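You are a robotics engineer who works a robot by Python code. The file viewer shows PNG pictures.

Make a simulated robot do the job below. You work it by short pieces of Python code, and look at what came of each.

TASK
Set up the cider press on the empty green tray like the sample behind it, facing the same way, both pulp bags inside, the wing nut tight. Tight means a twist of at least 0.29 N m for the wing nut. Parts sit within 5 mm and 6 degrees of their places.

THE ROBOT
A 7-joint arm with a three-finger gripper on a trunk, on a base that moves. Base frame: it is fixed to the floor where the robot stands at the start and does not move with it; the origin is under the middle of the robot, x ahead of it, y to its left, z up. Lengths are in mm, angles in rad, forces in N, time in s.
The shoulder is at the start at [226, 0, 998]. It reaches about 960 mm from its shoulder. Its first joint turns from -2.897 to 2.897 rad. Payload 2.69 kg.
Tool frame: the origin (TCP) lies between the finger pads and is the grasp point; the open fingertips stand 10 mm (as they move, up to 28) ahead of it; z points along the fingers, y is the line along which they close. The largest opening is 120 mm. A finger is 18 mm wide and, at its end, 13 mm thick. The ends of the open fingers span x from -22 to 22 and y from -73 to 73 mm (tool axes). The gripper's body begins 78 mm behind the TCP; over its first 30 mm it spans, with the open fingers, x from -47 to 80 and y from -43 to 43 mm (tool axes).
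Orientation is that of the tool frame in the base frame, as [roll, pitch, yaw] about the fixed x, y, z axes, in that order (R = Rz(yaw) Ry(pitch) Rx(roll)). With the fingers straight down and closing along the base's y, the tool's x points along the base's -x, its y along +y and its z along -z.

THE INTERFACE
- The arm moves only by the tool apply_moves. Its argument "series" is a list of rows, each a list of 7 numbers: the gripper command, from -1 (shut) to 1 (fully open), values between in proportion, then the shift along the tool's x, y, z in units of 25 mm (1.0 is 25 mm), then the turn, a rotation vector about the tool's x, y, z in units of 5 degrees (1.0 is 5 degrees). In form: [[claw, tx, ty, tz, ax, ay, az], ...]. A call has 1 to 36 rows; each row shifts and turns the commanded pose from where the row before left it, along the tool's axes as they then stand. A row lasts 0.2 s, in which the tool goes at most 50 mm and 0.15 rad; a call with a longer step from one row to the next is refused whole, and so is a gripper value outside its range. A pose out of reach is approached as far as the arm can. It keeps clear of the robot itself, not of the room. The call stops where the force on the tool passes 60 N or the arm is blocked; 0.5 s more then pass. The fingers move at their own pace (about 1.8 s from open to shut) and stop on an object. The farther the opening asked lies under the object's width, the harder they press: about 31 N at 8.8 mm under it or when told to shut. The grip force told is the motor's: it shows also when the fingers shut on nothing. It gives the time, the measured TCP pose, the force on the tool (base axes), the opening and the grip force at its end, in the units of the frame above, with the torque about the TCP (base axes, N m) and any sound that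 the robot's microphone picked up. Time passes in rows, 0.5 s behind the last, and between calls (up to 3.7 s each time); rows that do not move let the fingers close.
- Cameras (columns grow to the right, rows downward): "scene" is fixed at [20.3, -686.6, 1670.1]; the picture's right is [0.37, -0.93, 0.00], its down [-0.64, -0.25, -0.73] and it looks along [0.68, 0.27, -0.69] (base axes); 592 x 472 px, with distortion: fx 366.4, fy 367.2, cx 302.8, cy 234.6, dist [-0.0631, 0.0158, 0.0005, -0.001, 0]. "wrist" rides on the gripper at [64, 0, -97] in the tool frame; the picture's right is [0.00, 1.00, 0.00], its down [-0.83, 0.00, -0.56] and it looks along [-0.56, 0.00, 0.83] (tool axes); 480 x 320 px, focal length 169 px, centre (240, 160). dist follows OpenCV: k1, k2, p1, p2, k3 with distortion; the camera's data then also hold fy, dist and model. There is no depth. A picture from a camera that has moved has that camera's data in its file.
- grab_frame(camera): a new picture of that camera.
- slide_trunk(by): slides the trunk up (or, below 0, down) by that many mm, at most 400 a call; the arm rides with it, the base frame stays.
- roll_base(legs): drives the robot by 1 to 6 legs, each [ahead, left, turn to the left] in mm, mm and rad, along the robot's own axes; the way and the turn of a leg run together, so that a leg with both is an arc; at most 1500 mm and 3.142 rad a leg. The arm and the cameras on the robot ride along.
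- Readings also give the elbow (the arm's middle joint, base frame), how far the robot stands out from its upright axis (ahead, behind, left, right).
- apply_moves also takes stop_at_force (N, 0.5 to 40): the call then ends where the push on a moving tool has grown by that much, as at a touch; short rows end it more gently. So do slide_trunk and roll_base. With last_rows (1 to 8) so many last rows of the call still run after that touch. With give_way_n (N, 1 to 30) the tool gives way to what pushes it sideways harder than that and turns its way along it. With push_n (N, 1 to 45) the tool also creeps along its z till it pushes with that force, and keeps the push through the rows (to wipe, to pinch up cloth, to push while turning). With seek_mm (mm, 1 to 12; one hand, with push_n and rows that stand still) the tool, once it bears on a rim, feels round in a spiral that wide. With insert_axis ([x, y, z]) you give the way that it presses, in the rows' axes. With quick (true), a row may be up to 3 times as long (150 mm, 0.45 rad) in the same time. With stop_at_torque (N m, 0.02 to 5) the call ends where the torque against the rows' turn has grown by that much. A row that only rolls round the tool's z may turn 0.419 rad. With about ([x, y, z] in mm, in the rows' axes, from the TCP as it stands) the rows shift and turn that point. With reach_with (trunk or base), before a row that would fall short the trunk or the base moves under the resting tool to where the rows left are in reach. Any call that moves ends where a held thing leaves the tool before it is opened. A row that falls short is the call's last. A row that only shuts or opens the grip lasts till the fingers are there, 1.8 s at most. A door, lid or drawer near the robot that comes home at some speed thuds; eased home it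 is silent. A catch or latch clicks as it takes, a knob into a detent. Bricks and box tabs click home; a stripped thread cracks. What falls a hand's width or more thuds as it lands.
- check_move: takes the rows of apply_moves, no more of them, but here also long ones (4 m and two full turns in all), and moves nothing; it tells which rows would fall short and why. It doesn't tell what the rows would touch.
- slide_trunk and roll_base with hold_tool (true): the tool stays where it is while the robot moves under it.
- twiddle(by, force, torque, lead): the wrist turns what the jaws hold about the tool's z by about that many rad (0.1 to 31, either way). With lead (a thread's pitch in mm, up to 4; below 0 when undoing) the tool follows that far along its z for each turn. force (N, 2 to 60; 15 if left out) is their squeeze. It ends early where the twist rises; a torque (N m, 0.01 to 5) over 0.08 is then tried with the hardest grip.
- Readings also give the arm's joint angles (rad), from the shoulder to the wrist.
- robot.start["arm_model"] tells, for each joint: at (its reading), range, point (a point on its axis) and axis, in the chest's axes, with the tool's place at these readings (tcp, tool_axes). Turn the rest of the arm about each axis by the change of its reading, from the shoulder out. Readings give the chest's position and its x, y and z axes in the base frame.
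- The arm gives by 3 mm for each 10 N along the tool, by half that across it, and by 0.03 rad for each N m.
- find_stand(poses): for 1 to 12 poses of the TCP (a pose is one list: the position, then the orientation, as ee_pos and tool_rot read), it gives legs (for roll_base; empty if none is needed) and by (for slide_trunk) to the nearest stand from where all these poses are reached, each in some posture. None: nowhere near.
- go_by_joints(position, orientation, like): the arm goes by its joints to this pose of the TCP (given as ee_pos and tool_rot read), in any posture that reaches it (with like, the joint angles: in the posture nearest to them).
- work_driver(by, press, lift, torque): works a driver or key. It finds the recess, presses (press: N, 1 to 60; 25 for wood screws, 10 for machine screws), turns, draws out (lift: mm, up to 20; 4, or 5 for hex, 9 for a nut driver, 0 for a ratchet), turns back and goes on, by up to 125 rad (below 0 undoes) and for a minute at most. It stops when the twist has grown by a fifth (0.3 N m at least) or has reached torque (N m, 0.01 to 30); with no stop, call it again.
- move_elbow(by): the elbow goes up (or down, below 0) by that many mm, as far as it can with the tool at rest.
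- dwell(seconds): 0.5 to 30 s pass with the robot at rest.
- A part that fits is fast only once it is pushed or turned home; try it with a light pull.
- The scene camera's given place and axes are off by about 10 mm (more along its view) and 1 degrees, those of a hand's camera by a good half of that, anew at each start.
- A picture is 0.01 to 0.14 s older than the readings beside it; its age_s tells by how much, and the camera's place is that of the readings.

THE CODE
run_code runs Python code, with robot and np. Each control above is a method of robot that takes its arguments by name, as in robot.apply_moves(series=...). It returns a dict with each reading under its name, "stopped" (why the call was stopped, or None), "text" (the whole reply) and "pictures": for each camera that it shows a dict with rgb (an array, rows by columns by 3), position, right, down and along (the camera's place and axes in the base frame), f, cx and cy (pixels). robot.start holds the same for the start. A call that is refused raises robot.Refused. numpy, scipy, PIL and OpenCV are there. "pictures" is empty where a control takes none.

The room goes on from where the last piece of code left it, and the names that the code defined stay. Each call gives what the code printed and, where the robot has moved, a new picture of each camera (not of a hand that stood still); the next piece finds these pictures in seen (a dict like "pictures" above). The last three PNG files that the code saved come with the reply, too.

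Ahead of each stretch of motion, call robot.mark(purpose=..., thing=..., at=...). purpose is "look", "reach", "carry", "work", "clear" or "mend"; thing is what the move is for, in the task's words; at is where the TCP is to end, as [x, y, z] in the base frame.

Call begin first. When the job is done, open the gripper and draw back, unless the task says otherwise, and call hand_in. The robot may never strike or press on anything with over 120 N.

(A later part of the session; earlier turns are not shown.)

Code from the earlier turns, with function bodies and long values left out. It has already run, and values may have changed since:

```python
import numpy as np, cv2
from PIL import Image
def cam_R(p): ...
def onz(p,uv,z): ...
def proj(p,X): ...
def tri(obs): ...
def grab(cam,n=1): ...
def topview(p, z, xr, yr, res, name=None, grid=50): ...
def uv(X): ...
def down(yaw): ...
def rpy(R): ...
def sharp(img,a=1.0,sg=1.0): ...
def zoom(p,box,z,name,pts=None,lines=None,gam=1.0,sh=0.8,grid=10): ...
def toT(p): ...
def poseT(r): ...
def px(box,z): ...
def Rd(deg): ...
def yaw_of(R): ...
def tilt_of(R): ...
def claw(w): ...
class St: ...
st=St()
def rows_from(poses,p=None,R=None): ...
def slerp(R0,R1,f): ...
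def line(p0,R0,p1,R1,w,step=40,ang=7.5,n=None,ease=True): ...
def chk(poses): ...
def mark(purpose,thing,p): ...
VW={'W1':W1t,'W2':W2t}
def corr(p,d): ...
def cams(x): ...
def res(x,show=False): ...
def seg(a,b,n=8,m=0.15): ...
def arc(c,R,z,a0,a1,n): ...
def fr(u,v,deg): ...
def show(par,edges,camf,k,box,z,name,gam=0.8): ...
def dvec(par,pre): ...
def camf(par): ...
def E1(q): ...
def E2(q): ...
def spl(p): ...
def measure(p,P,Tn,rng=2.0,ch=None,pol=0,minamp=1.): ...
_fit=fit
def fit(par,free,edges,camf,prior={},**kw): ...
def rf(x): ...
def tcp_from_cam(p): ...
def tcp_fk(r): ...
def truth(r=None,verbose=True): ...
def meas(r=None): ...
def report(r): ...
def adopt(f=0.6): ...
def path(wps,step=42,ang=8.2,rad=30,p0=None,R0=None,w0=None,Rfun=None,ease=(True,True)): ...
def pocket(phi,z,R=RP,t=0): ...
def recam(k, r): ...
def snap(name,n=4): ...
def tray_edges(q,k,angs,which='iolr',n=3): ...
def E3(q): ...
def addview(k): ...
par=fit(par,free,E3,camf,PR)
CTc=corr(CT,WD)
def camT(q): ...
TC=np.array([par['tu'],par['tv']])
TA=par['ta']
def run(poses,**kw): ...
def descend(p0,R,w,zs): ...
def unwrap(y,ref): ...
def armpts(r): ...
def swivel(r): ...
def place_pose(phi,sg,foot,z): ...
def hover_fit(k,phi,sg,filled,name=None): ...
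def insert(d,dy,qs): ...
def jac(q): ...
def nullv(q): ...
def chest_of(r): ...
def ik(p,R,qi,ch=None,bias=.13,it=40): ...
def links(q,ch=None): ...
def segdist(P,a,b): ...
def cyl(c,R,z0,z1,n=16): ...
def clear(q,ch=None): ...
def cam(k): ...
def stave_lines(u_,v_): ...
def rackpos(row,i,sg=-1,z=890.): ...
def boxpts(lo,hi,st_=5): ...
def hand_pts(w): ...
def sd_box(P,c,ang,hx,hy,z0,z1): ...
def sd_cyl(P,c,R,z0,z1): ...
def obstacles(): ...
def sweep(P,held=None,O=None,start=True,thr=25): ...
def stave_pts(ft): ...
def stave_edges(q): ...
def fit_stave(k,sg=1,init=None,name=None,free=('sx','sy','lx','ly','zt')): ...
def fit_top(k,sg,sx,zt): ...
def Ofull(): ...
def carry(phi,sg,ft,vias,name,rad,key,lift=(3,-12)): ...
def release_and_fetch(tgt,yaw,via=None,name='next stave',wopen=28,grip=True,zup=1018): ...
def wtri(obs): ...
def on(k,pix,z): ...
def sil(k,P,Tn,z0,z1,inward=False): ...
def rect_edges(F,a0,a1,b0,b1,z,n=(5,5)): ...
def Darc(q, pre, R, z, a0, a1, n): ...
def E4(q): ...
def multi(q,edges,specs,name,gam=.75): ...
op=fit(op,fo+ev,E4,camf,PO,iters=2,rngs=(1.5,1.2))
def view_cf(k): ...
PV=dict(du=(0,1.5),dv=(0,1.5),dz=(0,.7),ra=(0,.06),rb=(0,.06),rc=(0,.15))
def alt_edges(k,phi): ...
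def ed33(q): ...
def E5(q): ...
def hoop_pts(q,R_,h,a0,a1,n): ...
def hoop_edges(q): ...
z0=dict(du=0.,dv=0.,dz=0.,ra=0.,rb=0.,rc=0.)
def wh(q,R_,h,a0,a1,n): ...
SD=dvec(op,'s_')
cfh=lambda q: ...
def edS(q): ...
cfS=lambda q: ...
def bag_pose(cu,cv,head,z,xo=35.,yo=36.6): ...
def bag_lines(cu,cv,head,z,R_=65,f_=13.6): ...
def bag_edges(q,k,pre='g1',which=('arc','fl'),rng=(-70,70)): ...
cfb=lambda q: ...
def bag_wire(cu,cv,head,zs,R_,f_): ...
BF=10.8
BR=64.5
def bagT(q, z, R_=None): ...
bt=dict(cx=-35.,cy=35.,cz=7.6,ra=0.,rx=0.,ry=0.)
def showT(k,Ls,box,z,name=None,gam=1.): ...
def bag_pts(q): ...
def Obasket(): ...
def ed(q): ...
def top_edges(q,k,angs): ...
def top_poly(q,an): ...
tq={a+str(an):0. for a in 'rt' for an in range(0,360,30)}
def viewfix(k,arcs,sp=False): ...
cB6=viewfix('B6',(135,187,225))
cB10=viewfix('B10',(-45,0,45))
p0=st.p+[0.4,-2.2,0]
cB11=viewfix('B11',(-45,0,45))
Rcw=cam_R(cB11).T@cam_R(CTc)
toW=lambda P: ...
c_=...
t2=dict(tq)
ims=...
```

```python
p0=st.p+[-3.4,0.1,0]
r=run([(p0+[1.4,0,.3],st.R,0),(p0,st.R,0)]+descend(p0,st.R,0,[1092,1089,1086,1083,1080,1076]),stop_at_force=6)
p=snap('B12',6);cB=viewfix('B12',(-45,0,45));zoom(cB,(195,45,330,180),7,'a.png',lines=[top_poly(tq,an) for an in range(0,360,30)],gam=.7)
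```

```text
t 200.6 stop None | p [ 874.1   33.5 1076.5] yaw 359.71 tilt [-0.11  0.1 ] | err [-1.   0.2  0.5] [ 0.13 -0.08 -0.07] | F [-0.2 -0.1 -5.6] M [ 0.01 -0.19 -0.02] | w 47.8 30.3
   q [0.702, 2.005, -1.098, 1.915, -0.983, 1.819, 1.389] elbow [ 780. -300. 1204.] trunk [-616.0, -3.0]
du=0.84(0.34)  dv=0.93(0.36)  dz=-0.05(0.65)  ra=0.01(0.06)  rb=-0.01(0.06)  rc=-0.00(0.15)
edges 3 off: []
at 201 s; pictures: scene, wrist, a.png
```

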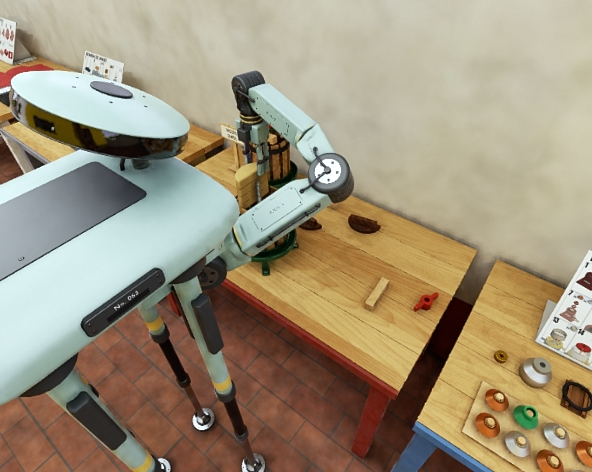

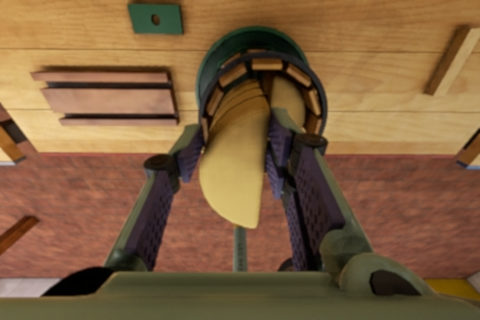

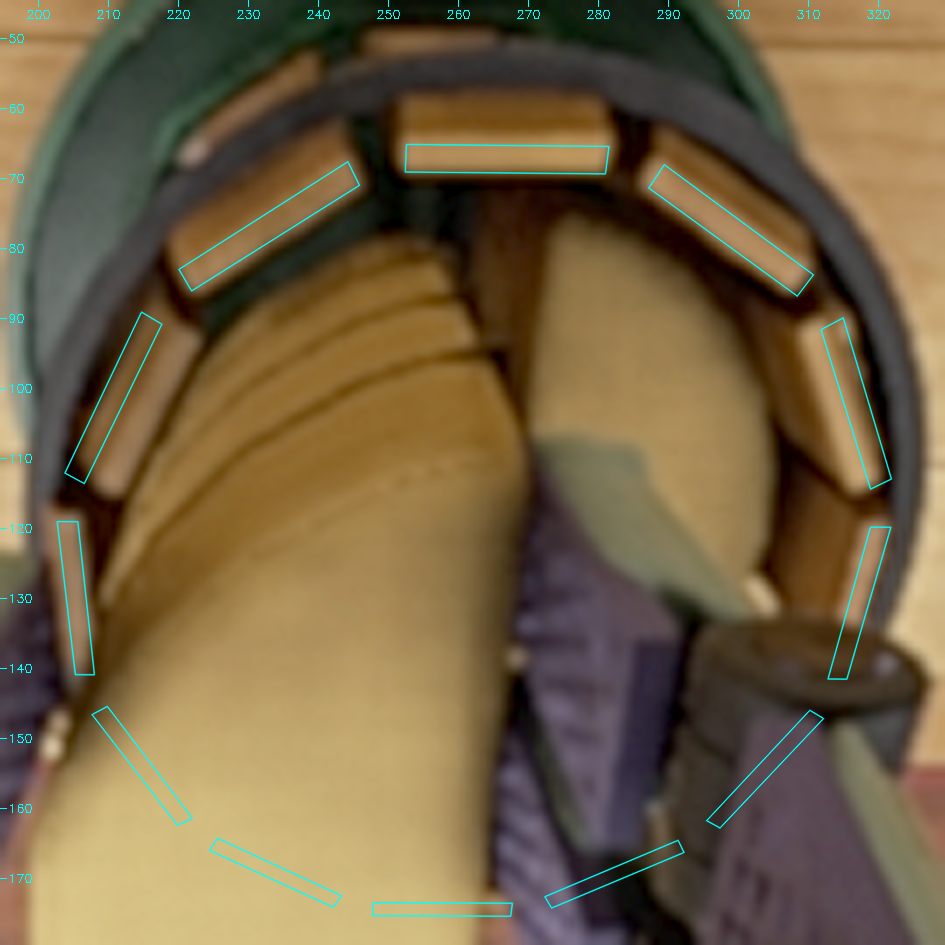

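```python
Rcw=cam_R(cB).T@cam_R(CTc);toW=lambda P:cB['position']+(np.array(P)-CTc['position'])@Rcw.T
bc=toW([bt['cx'],bt['cy'],bt['cz']+100]);print(bc)
mark('carry','second pulp bag',[878.5,36.8,1004])
g=st.p.copy();dz=st.p[2]-st.mp[2]
d1=np.r_[TC+3.9*np.array([.5,.866])-bc[:2],0];d2=np.r_[TC+[0.3,0.6]-bc[:2],0];print(d1,d2)
P=[(g+d1*f+[0,0,z],st.R,0) for f,z in ((.25,-2),(.5,-4),(.75,-6),(1,-8),(1,-10))]
P+=[(g+d1*(1-f)+d2*f+[0,0,z],st.R,0) for f,z in ((.4,-14),(.8,-18),(1,-23))]
P+=descend(g+d2,st.R,0,np.r_[np.arange(1048,1008,-5.),1004.5]+dz)
r=run(P,stop_at_force=6)
p=snap('B13',6);cB=viewfix('B13',(-45,0,45));zoom(cB,(170,45,370,225),5,'a.png',lines=[top_poly(tq,an) for an in range(0,360,30)],gam=.7)
```

```text
[839.928  -0.193 968.28 ]
[5.683 5.143 0.   ] [4.033 2.365 0.   ]
t 204.6 stop None | p [ 878.4   35.1 1006.9] yaw 359.71 tilt [-0.11  0.08] | err [-0.7 -0.6  3. ] [ 0.11 -0.07 -0.08] | F [ 0.7 -0.2 -5.7] M [ 0.04 -0.18  0.  ] | w 47.8 30.5
   q [0.714, 1.93, -1.213, 2.033, -1.086, 1.707, 1.414] elbow [ 789. -309. 1177.] trunk [-616.0, -3.0]
du=0.34(0.28)  dv=0.74(0.30)  dz=-0.77(0.87)  ra=0.01(0.06)  rb=-0.00(0.06)  rc=-0.00(0.15)
edges 3 off: []
at 205 s; pictures: scene, wrist, a.png
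```

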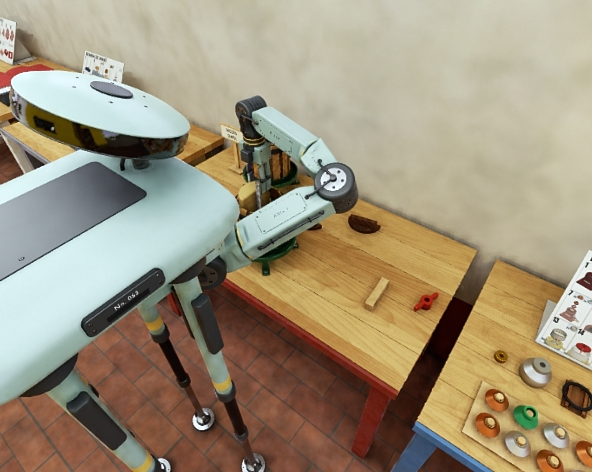

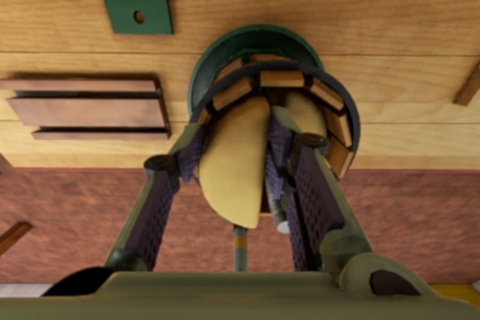

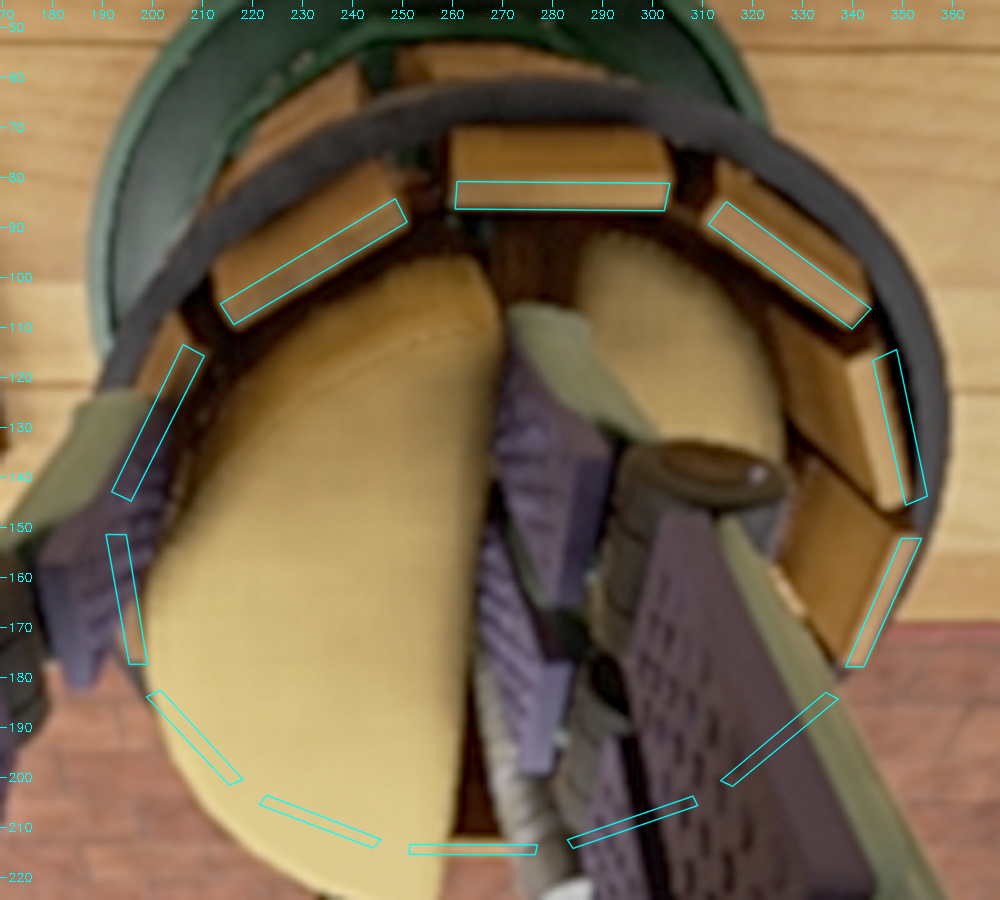

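```python
import inspect
snap('B14')
k='B14'
c=cam(k)
print({kk:(v if kk!='rgb' else v.shape) for kk,v in c.items()})
zoom(c,(0,0,480,320),2.5,'a.png',gam=0.8)
Sx=corr(toT(grab('scene',4)),SD)
zoom(Sx,(0,0,592,472),2,'b.png',gam=0.9)
print(st.last['text'])
```

```text
{'position': array([ 936.742,   31.251, 1104.951]), 'right': array([ 0.008, -1.   ,  0.005]), 'down': array([-0.829, -0.003,  0.559]), 'along': array([-0.559, -0.008, -0.829]), 'f': 169.2, 'cx': 240.0, 'cy': 160.0, 'age_s': 0.036, 'rgb': (320, 480, 3), 'tp': array([ 878.423,   35.13 , 1006.933]), 'tR': array([[ 1.   , -0.005, -0.002],
       [-0.005, -1.   ,  0.001],
       [-0.002, -0.001, -1.   ]])}
time: 204.6
ee_pos: [857.0, -195.5, 1006.8]
tool_rot: [-3.14, 0.002, -0.27]
contact_force: [0.6, -0.4, -5.7]
moment: [-0.01, -0.18, 0.0]
grip_width: 47.8
grip_force: 30.5
joint angles: [0.714, 1.93, -1.213, 2.033, -1.086, 1.707, 1.414]
elbow: [680.6, -505.4, 1176.7]
joints allow a turn about the tool's z of: [1.571, -4.538]
trunk travel left (down, up): [-616.0, -3.0]
robot x, y, heading: [250.2, -188.3, -0.278]
stands out: [671.0, 306.0, 306.0, 306.0]
chest position: [375.6, -219.7, 1038.1]
chest axes: [[0.9621, -0.2728, -0.0003], [0.2728, 0.9621, -0.0001], [0.0003, 0.0, 1.0]]
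at 205 s; pictures: a.png, b.png
```

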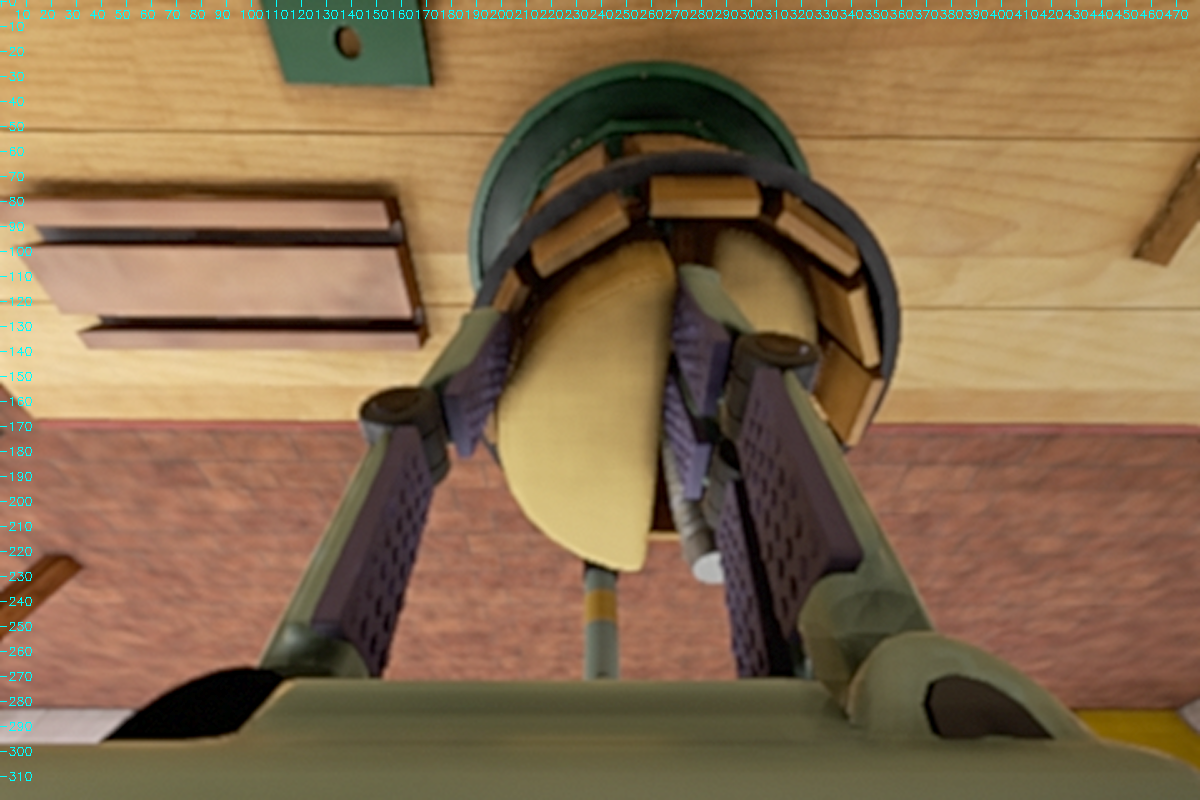

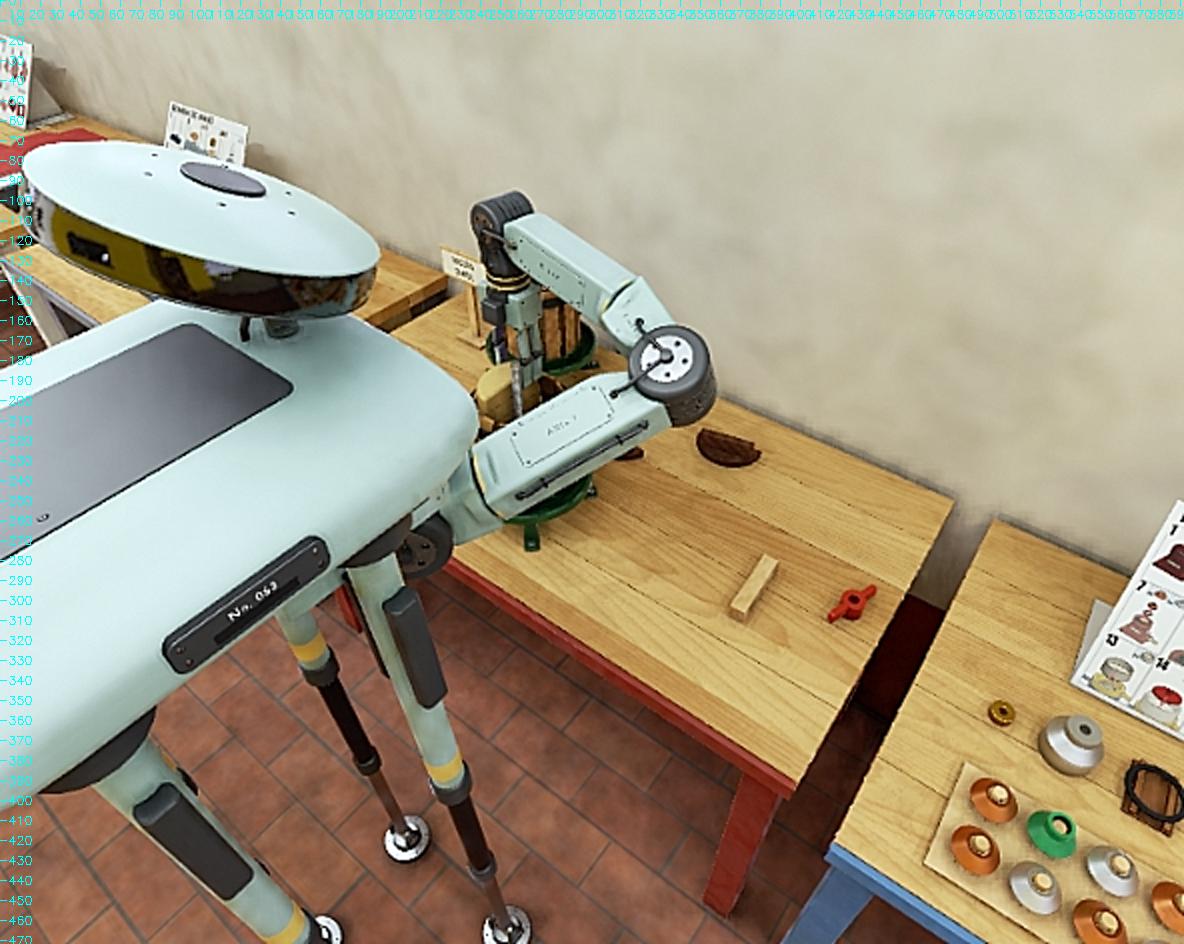

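```python
mark('clear','pulp bag',st.p)
p=st.p+np.array([0,0,-2.0])
run([(p,st.R,0),(p,st.R,62)])
snap('B15')
showT('B15',bag_lines(TC[0],TC[1],90,931,BR,BF),(160,20,400,240),4,'a.png',gam=0.7)
```

```text
t 205.3 stop None | p [ 879.    34.6 1005.1] yaw 359.71 tilt [-0.04  0.08] | err [-0.1 -1.   3.2] [ 0.11 -0.15 -0.08] | F [ 0.5 -0.1 -0.3] M [ 0.02  0.03 -0.04] | w 62.3 0.0
   q [0.716, 1.929, -1.216, 2.035, -1.089, 1.703, 1.412] elbow [ 794. -313. 1175.] trunk [-616.0, -3.0]
at 205 s; pictures: scene, wrist, a.png
```

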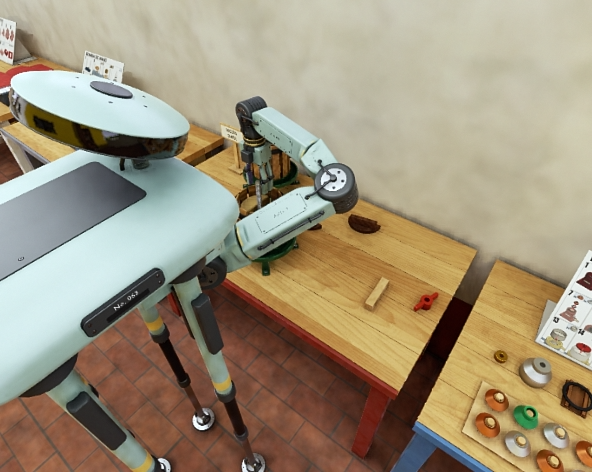

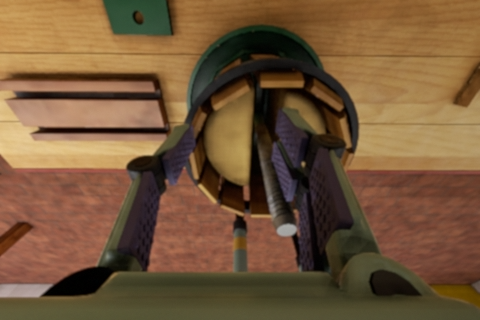

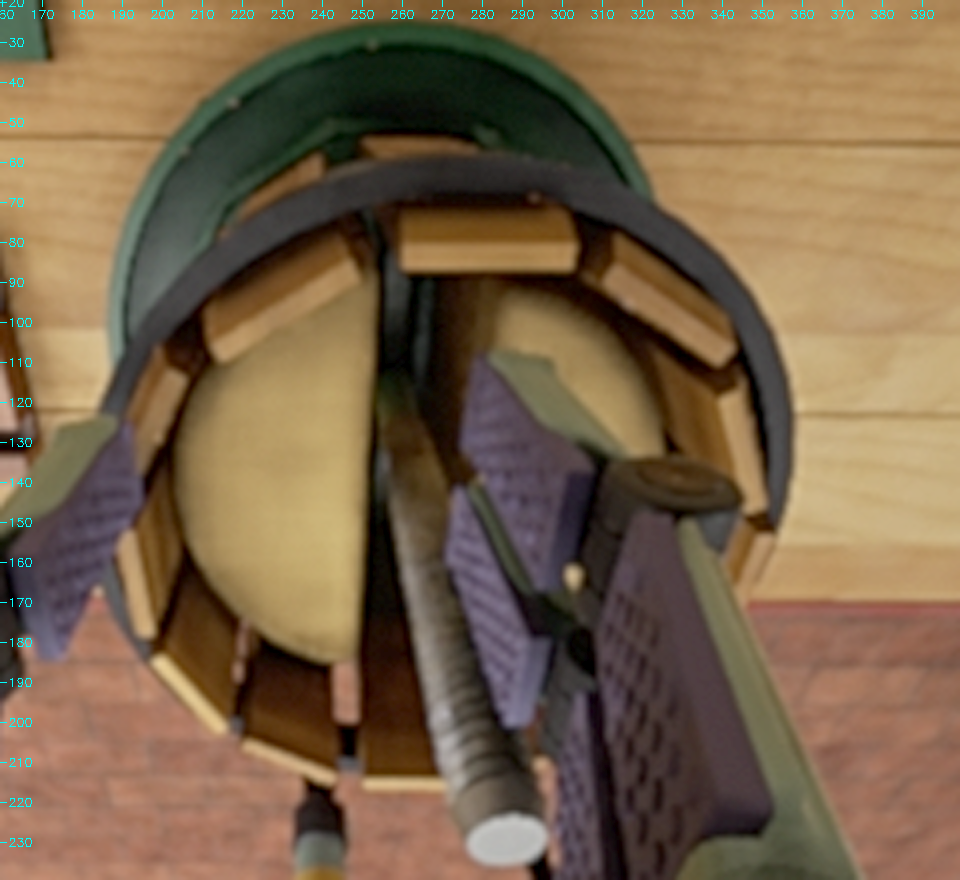

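```python
L=bag_lines(TC[0],TC[1],90,931,BR,BF)
print(type(L),len(L),[np.shape(x) for x in L])
import dis
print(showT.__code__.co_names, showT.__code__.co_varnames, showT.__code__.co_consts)
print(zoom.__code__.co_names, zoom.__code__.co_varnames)
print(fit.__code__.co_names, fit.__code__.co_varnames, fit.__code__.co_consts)
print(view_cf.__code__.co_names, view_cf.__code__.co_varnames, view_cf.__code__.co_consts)
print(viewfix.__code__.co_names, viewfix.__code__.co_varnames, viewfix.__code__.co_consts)
zoom(cam('B15'),(160,20,400,240),4,'a.png',lines=L,gam=0.7)
```

```text
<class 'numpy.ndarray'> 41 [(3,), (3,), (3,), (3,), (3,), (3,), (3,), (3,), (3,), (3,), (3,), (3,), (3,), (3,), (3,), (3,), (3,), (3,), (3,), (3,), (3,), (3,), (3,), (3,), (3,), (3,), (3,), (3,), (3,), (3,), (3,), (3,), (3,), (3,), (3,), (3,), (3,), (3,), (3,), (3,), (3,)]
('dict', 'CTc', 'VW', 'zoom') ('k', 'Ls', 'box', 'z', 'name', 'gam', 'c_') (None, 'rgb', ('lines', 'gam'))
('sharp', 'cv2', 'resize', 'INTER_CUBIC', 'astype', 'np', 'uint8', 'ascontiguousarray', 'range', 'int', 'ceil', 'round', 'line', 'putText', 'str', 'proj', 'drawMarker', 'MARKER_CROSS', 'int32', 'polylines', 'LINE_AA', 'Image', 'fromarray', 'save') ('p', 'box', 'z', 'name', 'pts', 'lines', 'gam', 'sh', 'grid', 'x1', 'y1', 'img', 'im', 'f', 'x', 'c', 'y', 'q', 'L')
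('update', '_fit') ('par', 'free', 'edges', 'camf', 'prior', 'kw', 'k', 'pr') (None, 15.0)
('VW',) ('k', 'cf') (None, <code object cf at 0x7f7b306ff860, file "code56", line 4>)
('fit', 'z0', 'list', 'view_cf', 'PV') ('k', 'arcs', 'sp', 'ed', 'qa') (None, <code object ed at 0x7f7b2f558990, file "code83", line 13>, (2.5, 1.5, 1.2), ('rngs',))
at 205 s; pictures: a.png
```

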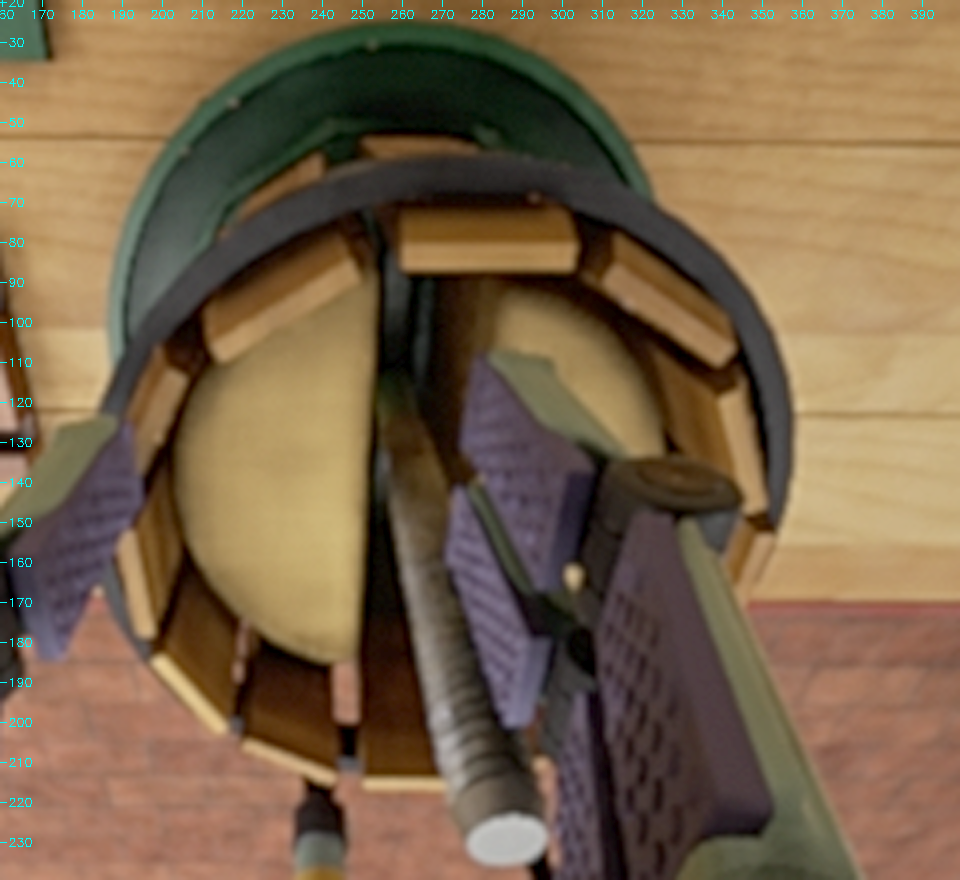

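```python
print(BR,BF, type(PV), PV if not isinstance(PV,dict) else list(PV.items())[:10], z0)
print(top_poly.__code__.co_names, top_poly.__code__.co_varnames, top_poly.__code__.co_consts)
try:
    print(tq)
except Exception as e: print(e)
Ls=[L]+[top_poly(tq,a) for a in range(0,360,30)]
zoom(cam('B15'),(160,20,400,240),5,'a.png',lines=Ls,gam=0.7)
```

```text
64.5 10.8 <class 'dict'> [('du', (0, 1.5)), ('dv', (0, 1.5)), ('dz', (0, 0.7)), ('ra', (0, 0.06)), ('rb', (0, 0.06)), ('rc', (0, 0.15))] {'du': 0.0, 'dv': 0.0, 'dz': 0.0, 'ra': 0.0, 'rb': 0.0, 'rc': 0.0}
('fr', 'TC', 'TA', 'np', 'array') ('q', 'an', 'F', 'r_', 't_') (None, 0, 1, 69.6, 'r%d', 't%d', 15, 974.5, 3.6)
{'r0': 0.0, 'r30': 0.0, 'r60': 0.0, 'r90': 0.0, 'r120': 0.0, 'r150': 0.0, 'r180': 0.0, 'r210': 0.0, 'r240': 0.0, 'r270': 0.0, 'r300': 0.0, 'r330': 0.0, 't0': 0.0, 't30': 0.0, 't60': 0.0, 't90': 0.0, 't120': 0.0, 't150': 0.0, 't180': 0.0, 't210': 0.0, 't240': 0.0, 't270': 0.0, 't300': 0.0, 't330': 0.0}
at 205 s; pictures: a.png
```

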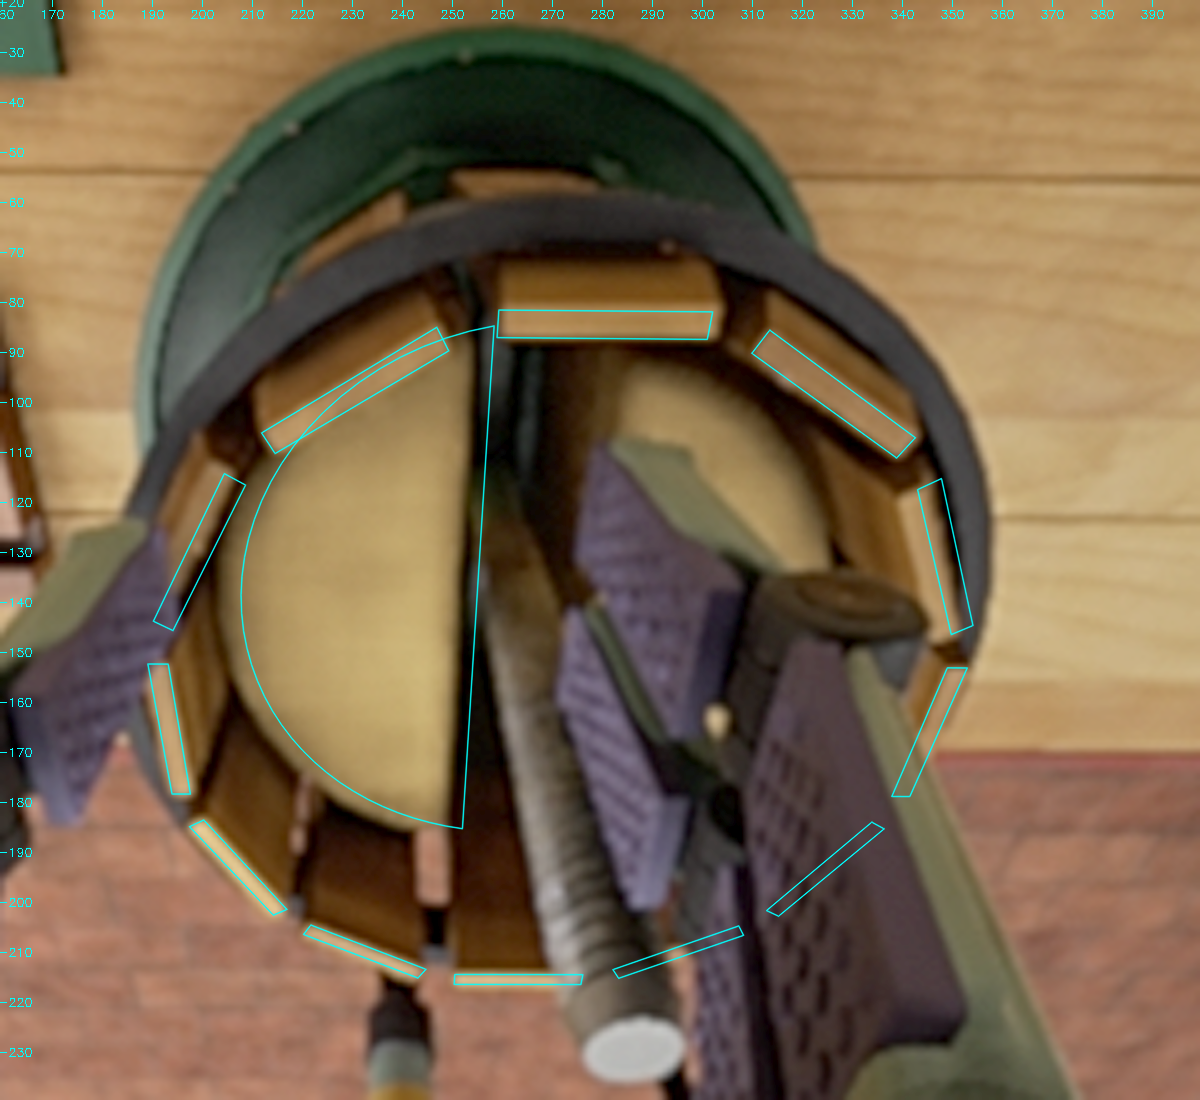

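```python
import dis,io
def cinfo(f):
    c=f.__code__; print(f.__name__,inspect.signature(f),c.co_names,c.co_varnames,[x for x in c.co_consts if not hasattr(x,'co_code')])
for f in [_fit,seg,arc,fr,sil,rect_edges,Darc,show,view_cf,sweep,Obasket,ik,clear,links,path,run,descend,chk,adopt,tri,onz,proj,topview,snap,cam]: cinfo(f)
print(type(E4))
try:
    e=E4(op); print(len(e)); 
    for x in e[:3]: print([type(y) if not isinstance(y,np.ndarray) else y.shape for y in x], x[0], x[3:] )
except Exception as ex: print(ex)
print([ (np.shape(a)) for a in seg(np.array([0,0,0.]),np.array([10,0,0.]))])
```

```text
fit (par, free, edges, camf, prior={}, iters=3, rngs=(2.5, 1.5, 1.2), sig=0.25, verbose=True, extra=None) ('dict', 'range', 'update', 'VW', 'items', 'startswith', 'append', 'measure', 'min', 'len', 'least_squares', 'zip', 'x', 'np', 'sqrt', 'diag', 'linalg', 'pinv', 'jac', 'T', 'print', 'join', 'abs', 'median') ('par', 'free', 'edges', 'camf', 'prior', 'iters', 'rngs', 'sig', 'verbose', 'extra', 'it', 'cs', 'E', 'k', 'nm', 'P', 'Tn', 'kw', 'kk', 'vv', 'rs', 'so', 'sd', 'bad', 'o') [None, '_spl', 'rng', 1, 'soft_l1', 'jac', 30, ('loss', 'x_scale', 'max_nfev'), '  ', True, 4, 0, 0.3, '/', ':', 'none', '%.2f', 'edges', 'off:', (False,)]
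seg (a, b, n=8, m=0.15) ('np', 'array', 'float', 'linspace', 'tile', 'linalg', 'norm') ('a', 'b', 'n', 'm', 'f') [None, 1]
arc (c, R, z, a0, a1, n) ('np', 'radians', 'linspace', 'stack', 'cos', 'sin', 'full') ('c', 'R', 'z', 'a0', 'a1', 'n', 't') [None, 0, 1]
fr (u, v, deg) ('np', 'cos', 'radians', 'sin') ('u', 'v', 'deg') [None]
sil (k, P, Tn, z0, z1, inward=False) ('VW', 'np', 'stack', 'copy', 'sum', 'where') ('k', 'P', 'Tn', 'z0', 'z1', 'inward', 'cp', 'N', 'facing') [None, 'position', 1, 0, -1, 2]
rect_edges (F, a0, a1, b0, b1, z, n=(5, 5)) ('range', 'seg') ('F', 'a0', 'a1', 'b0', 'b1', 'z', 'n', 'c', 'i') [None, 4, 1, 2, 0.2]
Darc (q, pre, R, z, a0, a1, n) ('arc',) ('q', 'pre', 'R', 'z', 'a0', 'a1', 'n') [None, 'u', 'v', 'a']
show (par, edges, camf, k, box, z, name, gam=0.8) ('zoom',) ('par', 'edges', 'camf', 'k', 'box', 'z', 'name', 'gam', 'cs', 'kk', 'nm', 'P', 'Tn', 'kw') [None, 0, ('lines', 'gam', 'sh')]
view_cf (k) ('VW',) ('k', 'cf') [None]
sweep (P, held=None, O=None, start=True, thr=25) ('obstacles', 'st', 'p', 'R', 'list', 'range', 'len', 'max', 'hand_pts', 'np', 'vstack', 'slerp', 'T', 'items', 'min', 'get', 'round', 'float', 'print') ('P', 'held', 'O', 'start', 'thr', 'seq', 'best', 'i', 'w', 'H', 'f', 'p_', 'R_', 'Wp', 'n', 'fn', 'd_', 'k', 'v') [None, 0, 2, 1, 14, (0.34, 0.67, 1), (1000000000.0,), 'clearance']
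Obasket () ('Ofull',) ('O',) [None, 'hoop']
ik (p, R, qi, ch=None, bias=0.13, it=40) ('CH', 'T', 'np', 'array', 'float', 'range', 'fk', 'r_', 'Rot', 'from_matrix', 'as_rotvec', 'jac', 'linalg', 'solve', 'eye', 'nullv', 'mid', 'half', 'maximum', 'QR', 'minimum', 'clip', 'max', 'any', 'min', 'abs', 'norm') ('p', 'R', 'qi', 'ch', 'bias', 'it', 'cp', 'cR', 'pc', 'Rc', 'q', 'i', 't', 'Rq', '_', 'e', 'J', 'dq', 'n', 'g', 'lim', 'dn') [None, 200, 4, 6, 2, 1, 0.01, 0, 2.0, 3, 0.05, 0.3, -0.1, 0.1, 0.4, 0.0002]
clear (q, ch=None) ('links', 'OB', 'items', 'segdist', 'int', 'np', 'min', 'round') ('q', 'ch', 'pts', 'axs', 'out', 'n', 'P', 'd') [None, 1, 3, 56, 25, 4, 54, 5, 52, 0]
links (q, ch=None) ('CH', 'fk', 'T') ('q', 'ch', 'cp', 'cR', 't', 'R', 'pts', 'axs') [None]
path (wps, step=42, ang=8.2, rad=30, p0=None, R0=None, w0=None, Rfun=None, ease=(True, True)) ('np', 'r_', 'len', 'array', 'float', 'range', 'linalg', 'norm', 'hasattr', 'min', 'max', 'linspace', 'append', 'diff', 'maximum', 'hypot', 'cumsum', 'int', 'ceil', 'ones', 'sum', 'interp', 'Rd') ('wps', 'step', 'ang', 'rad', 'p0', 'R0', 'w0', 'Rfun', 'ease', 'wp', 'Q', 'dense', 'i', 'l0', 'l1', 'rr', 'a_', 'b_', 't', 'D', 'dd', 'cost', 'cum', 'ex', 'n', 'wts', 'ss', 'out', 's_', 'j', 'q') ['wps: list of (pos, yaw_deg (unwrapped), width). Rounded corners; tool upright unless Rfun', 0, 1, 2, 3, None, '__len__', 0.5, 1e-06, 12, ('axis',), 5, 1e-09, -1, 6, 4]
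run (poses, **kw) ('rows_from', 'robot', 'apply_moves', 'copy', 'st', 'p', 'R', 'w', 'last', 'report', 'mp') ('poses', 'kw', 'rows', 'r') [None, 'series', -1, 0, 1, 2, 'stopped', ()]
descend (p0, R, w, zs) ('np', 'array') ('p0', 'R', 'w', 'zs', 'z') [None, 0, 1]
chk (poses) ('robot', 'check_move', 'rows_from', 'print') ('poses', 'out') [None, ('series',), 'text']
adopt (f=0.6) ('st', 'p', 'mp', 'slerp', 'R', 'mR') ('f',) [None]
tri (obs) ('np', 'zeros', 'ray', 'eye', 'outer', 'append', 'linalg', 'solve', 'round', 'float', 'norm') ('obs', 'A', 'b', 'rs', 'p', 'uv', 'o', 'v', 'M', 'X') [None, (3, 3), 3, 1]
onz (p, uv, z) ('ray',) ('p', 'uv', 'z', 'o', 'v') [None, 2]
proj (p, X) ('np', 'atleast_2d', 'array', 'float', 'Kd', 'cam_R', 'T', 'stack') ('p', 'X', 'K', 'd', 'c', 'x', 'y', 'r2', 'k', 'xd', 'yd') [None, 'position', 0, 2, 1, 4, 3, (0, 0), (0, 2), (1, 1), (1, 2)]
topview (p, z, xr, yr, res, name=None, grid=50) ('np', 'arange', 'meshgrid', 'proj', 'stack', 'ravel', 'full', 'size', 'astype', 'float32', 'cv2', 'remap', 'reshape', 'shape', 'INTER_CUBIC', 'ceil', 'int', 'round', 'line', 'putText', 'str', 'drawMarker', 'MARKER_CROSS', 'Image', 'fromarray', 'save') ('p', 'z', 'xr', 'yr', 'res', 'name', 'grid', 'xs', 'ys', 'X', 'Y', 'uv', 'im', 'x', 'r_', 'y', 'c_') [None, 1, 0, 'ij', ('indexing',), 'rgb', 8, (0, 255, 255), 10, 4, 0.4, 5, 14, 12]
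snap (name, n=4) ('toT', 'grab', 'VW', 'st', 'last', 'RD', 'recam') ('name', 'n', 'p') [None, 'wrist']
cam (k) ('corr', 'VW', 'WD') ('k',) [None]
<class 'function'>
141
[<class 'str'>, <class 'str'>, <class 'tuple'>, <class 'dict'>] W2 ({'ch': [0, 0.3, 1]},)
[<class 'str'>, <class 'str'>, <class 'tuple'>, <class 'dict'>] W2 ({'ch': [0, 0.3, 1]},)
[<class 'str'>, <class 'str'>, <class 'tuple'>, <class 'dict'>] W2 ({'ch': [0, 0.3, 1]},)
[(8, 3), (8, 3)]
at 205 s; pictures: none, as the robot has not moved
```

```python
k='B15'
def cfk(k):
    return view_cf(k)
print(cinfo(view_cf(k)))
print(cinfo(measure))
# view fit from rim + spindle top
qa=viewfix(k,[-25,-10,5,20,35,50],sp=True)
print(qa)
```

```text
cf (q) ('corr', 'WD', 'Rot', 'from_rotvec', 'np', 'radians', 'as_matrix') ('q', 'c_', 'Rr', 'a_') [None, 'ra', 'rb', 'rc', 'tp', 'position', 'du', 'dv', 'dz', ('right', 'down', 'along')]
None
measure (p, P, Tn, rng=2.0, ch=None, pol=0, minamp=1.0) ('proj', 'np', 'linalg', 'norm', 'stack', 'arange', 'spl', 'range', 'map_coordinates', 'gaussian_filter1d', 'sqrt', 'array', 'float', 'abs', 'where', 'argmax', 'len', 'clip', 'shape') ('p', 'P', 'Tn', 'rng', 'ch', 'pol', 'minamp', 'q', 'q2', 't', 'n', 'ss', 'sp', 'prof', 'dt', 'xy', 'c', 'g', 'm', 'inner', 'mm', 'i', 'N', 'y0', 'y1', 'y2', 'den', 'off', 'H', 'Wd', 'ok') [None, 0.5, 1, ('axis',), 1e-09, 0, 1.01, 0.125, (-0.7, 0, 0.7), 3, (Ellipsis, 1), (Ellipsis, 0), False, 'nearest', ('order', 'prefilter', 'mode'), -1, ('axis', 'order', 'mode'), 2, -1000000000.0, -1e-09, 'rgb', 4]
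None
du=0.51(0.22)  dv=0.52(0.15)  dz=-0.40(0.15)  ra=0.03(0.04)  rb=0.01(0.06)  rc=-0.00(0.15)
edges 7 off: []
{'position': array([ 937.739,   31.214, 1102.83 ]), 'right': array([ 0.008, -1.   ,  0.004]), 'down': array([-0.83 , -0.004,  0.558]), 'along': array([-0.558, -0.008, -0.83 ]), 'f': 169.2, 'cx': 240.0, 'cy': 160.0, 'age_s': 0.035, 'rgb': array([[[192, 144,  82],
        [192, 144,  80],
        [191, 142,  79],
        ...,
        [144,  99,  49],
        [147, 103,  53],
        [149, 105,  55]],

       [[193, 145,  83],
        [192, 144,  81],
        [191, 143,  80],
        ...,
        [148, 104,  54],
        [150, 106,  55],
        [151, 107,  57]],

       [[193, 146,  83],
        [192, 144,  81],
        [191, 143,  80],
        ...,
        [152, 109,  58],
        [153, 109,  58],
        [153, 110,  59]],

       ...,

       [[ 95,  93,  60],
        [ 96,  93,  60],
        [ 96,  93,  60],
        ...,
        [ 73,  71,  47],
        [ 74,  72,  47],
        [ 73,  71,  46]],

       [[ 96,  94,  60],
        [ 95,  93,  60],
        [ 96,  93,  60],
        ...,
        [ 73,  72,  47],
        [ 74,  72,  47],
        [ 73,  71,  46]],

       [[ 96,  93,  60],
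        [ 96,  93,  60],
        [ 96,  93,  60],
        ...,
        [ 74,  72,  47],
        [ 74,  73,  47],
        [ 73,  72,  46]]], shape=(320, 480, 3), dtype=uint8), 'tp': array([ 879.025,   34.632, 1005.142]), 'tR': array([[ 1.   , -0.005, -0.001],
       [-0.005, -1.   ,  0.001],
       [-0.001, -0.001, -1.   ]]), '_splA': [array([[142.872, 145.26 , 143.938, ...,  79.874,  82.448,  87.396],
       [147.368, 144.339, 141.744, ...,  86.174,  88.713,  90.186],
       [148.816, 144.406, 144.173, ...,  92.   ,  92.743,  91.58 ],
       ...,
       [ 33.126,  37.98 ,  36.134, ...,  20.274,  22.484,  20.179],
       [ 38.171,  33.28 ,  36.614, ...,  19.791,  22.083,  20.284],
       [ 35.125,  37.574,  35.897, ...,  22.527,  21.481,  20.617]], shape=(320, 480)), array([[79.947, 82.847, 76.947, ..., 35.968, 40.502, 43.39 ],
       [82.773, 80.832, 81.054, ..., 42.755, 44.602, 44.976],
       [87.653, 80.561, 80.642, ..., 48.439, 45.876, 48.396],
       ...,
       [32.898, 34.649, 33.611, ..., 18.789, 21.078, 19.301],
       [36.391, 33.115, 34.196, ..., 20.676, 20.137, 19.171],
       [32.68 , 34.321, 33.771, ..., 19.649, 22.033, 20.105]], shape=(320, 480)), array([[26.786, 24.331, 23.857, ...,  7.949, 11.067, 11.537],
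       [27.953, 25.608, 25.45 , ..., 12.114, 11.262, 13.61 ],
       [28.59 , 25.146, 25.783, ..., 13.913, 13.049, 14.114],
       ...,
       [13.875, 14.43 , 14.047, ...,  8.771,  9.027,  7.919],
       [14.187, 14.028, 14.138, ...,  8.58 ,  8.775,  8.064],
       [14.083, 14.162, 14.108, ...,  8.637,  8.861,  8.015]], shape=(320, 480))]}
at 205 s; pictures: none, as the robot has not moved
```

```python
cB15=qa
def bag_ed(q):
    F=fr(q['gu'],q['gv'],q['ga'])
    E=[]
    E.append(('B15','flat',seg(F(q['gf'],-50,q['gz']),F(q['gf'],50,q['gz']),12,0.05),{}))
    for a0,a1 in [(-25,5),(5,40),(40,75)]:
        E.append(('B15','arc%d'%a0,arc((q['gu'],q['gv']),q['gR'],q['gz'],q['ga']+a0,q['ga']+a1,6),{}))
    return E
print(fr(0,0,90)(10,5,1))
g=dict(gu=TC[0],gv=TC[1]+4,ga=88,gf=BF,gR=BR,gz=931)
g=fit(g,['gu','gv','ga'],bag_ed,lambda q:{'B15':cB15},{},rngs=(3,2,1.5))
print({k:round(float(v),1) for k,v in g.items()}, g['gu']-TC[0],g['gv']-TC[1])
zoom(cB15,(170,60,300,220),7,'a.png',lines=[bag_lines(g['gu'],g['gv'],g['ga'],931,BR,BF)],gam=0.7)
```

```text
[-5. 10.  1.]
gu=843.20(0.28)  gv=6.64(0.20)  ga=89.71(0.53)
edges 4 off: ['B15/flat:-0.68', 'B15/arc-25:1.43', 'B15/arc5:0.51']
{'gu': 843.2, 'gv': 6.6, 'ga': 89.7, 'gf': 10.8, 'gR': 64.5, 'gz': 931.0} -0.4577696695414488 5.071339474109239
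at 205 s; pictures: a.png
```

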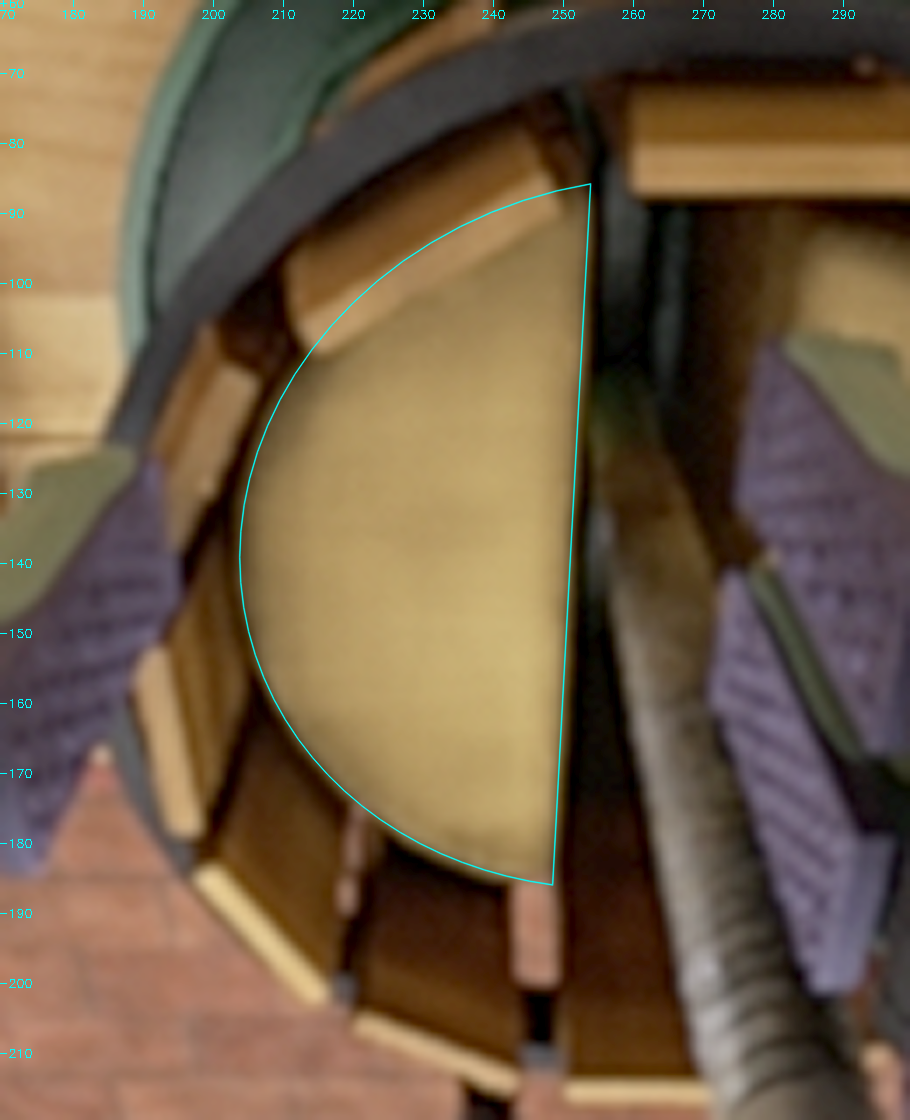

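```python
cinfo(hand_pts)
H=hand_pts(16)
for zz in [25,15,5,-5,-15,-25,-35,-45,-55,-65,-75,-85]:
    m=np.abs(H[:,2]-zz)<=5
    if m.any():
        Hp=H[m&(H[:,1]>0)];Hm=H[m&(H[:,1]<0)]
        print(zz,'+y',Hp.min(0)[:2].round(0),Hp.max(0)[:2].round(0),' -y',Hm.min(0)[:2].round(0),Hm.max(0)[:2].round(0))
p0=st.p.copy()
P=path([(p0+np.array([6,4,8]),0,62),(np.array([888,38,1078]),0,66),(np.array([902,-6,1092]),6,70)],rad=14)
sweep(P,None,Obasket())
chk(P)
```

```text
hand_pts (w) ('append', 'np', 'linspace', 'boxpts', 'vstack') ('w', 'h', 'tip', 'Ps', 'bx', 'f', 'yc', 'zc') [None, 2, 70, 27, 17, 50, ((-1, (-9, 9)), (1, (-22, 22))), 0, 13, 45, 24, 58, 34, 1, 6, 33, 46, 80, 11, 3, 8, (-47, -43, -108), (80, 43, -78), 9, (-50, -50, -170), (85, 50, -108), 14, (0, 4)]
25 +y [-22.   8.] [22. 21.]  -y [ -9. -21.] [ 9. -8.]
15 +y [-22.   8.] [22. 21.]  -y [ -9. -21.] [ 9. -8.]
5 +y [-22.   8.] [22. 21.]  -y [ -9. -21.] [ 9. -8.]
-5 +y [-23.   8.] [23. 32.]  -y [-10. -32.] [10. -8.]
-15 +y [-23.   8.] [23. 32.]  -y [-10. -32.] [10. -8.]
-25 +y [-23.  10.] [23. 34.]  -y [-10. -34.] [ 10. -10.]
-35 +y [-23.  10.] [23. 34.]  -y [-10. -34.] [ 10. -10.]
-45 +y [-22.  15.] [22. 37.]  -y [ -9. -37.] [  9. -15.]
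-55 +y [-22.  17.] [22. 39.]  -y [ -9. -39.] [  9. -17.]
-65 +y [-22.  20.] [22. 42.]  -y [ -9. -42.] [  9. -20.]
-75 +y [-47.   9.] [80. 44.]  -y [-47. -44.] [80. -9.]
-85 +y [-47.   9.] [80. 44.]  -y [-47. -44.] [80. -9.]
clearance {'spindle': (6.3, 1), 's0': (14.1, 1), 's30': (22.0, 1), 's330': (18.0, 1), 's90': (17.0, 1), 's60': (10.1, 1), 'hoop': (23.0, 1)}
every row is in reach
at 205 s; pictures: scene, wrist
```

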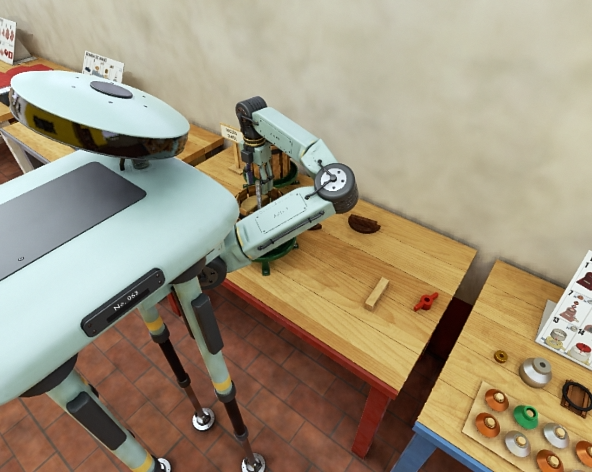

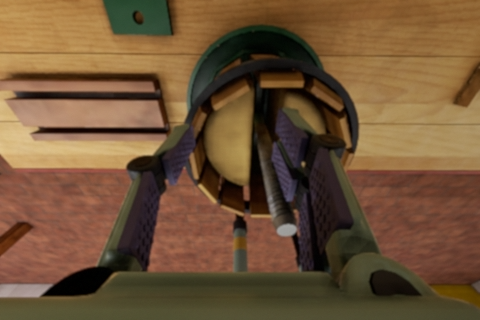

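```python
mark('clear','pulp bag',P[-1][0])
run(P)
snap('D1',8)
cD1=cam('D1')
Ls=[bag_lines(TC[0],TC[1],90,931,BR,BF),bag_lines(TC[0],TC[1],270,931,BR,BF)]+[top_poly(tq,a) for a in range(0,360,30)]
zoom(cD1,(170,70,310,210),7,'a.png',gam=0.55)
zoom(cD1,(170,70,310,210),7,'b.png',lines=Ls,gam=0.7)
```

```text
t 206.9 stop None | p [ 901.4   -6.1 1092.3] yaw 5.94 tilt [-0.17 -0.03] | err [-0.6 -0.1  0.3] [-0.03  0.17 -0.06] | F [-0.1  0.2 -0.7] M [0.02 0.01 0.03] | w 73.2 0.8
   q [0.757, 1.974, -1.072, 1.841, -1.018, 1.895, 1.166] elbow [ 777. -317. 1197.] trunk [-616.0, -3.0]
at 207 s; pictures: scene, wrist, a.png, b.png
```

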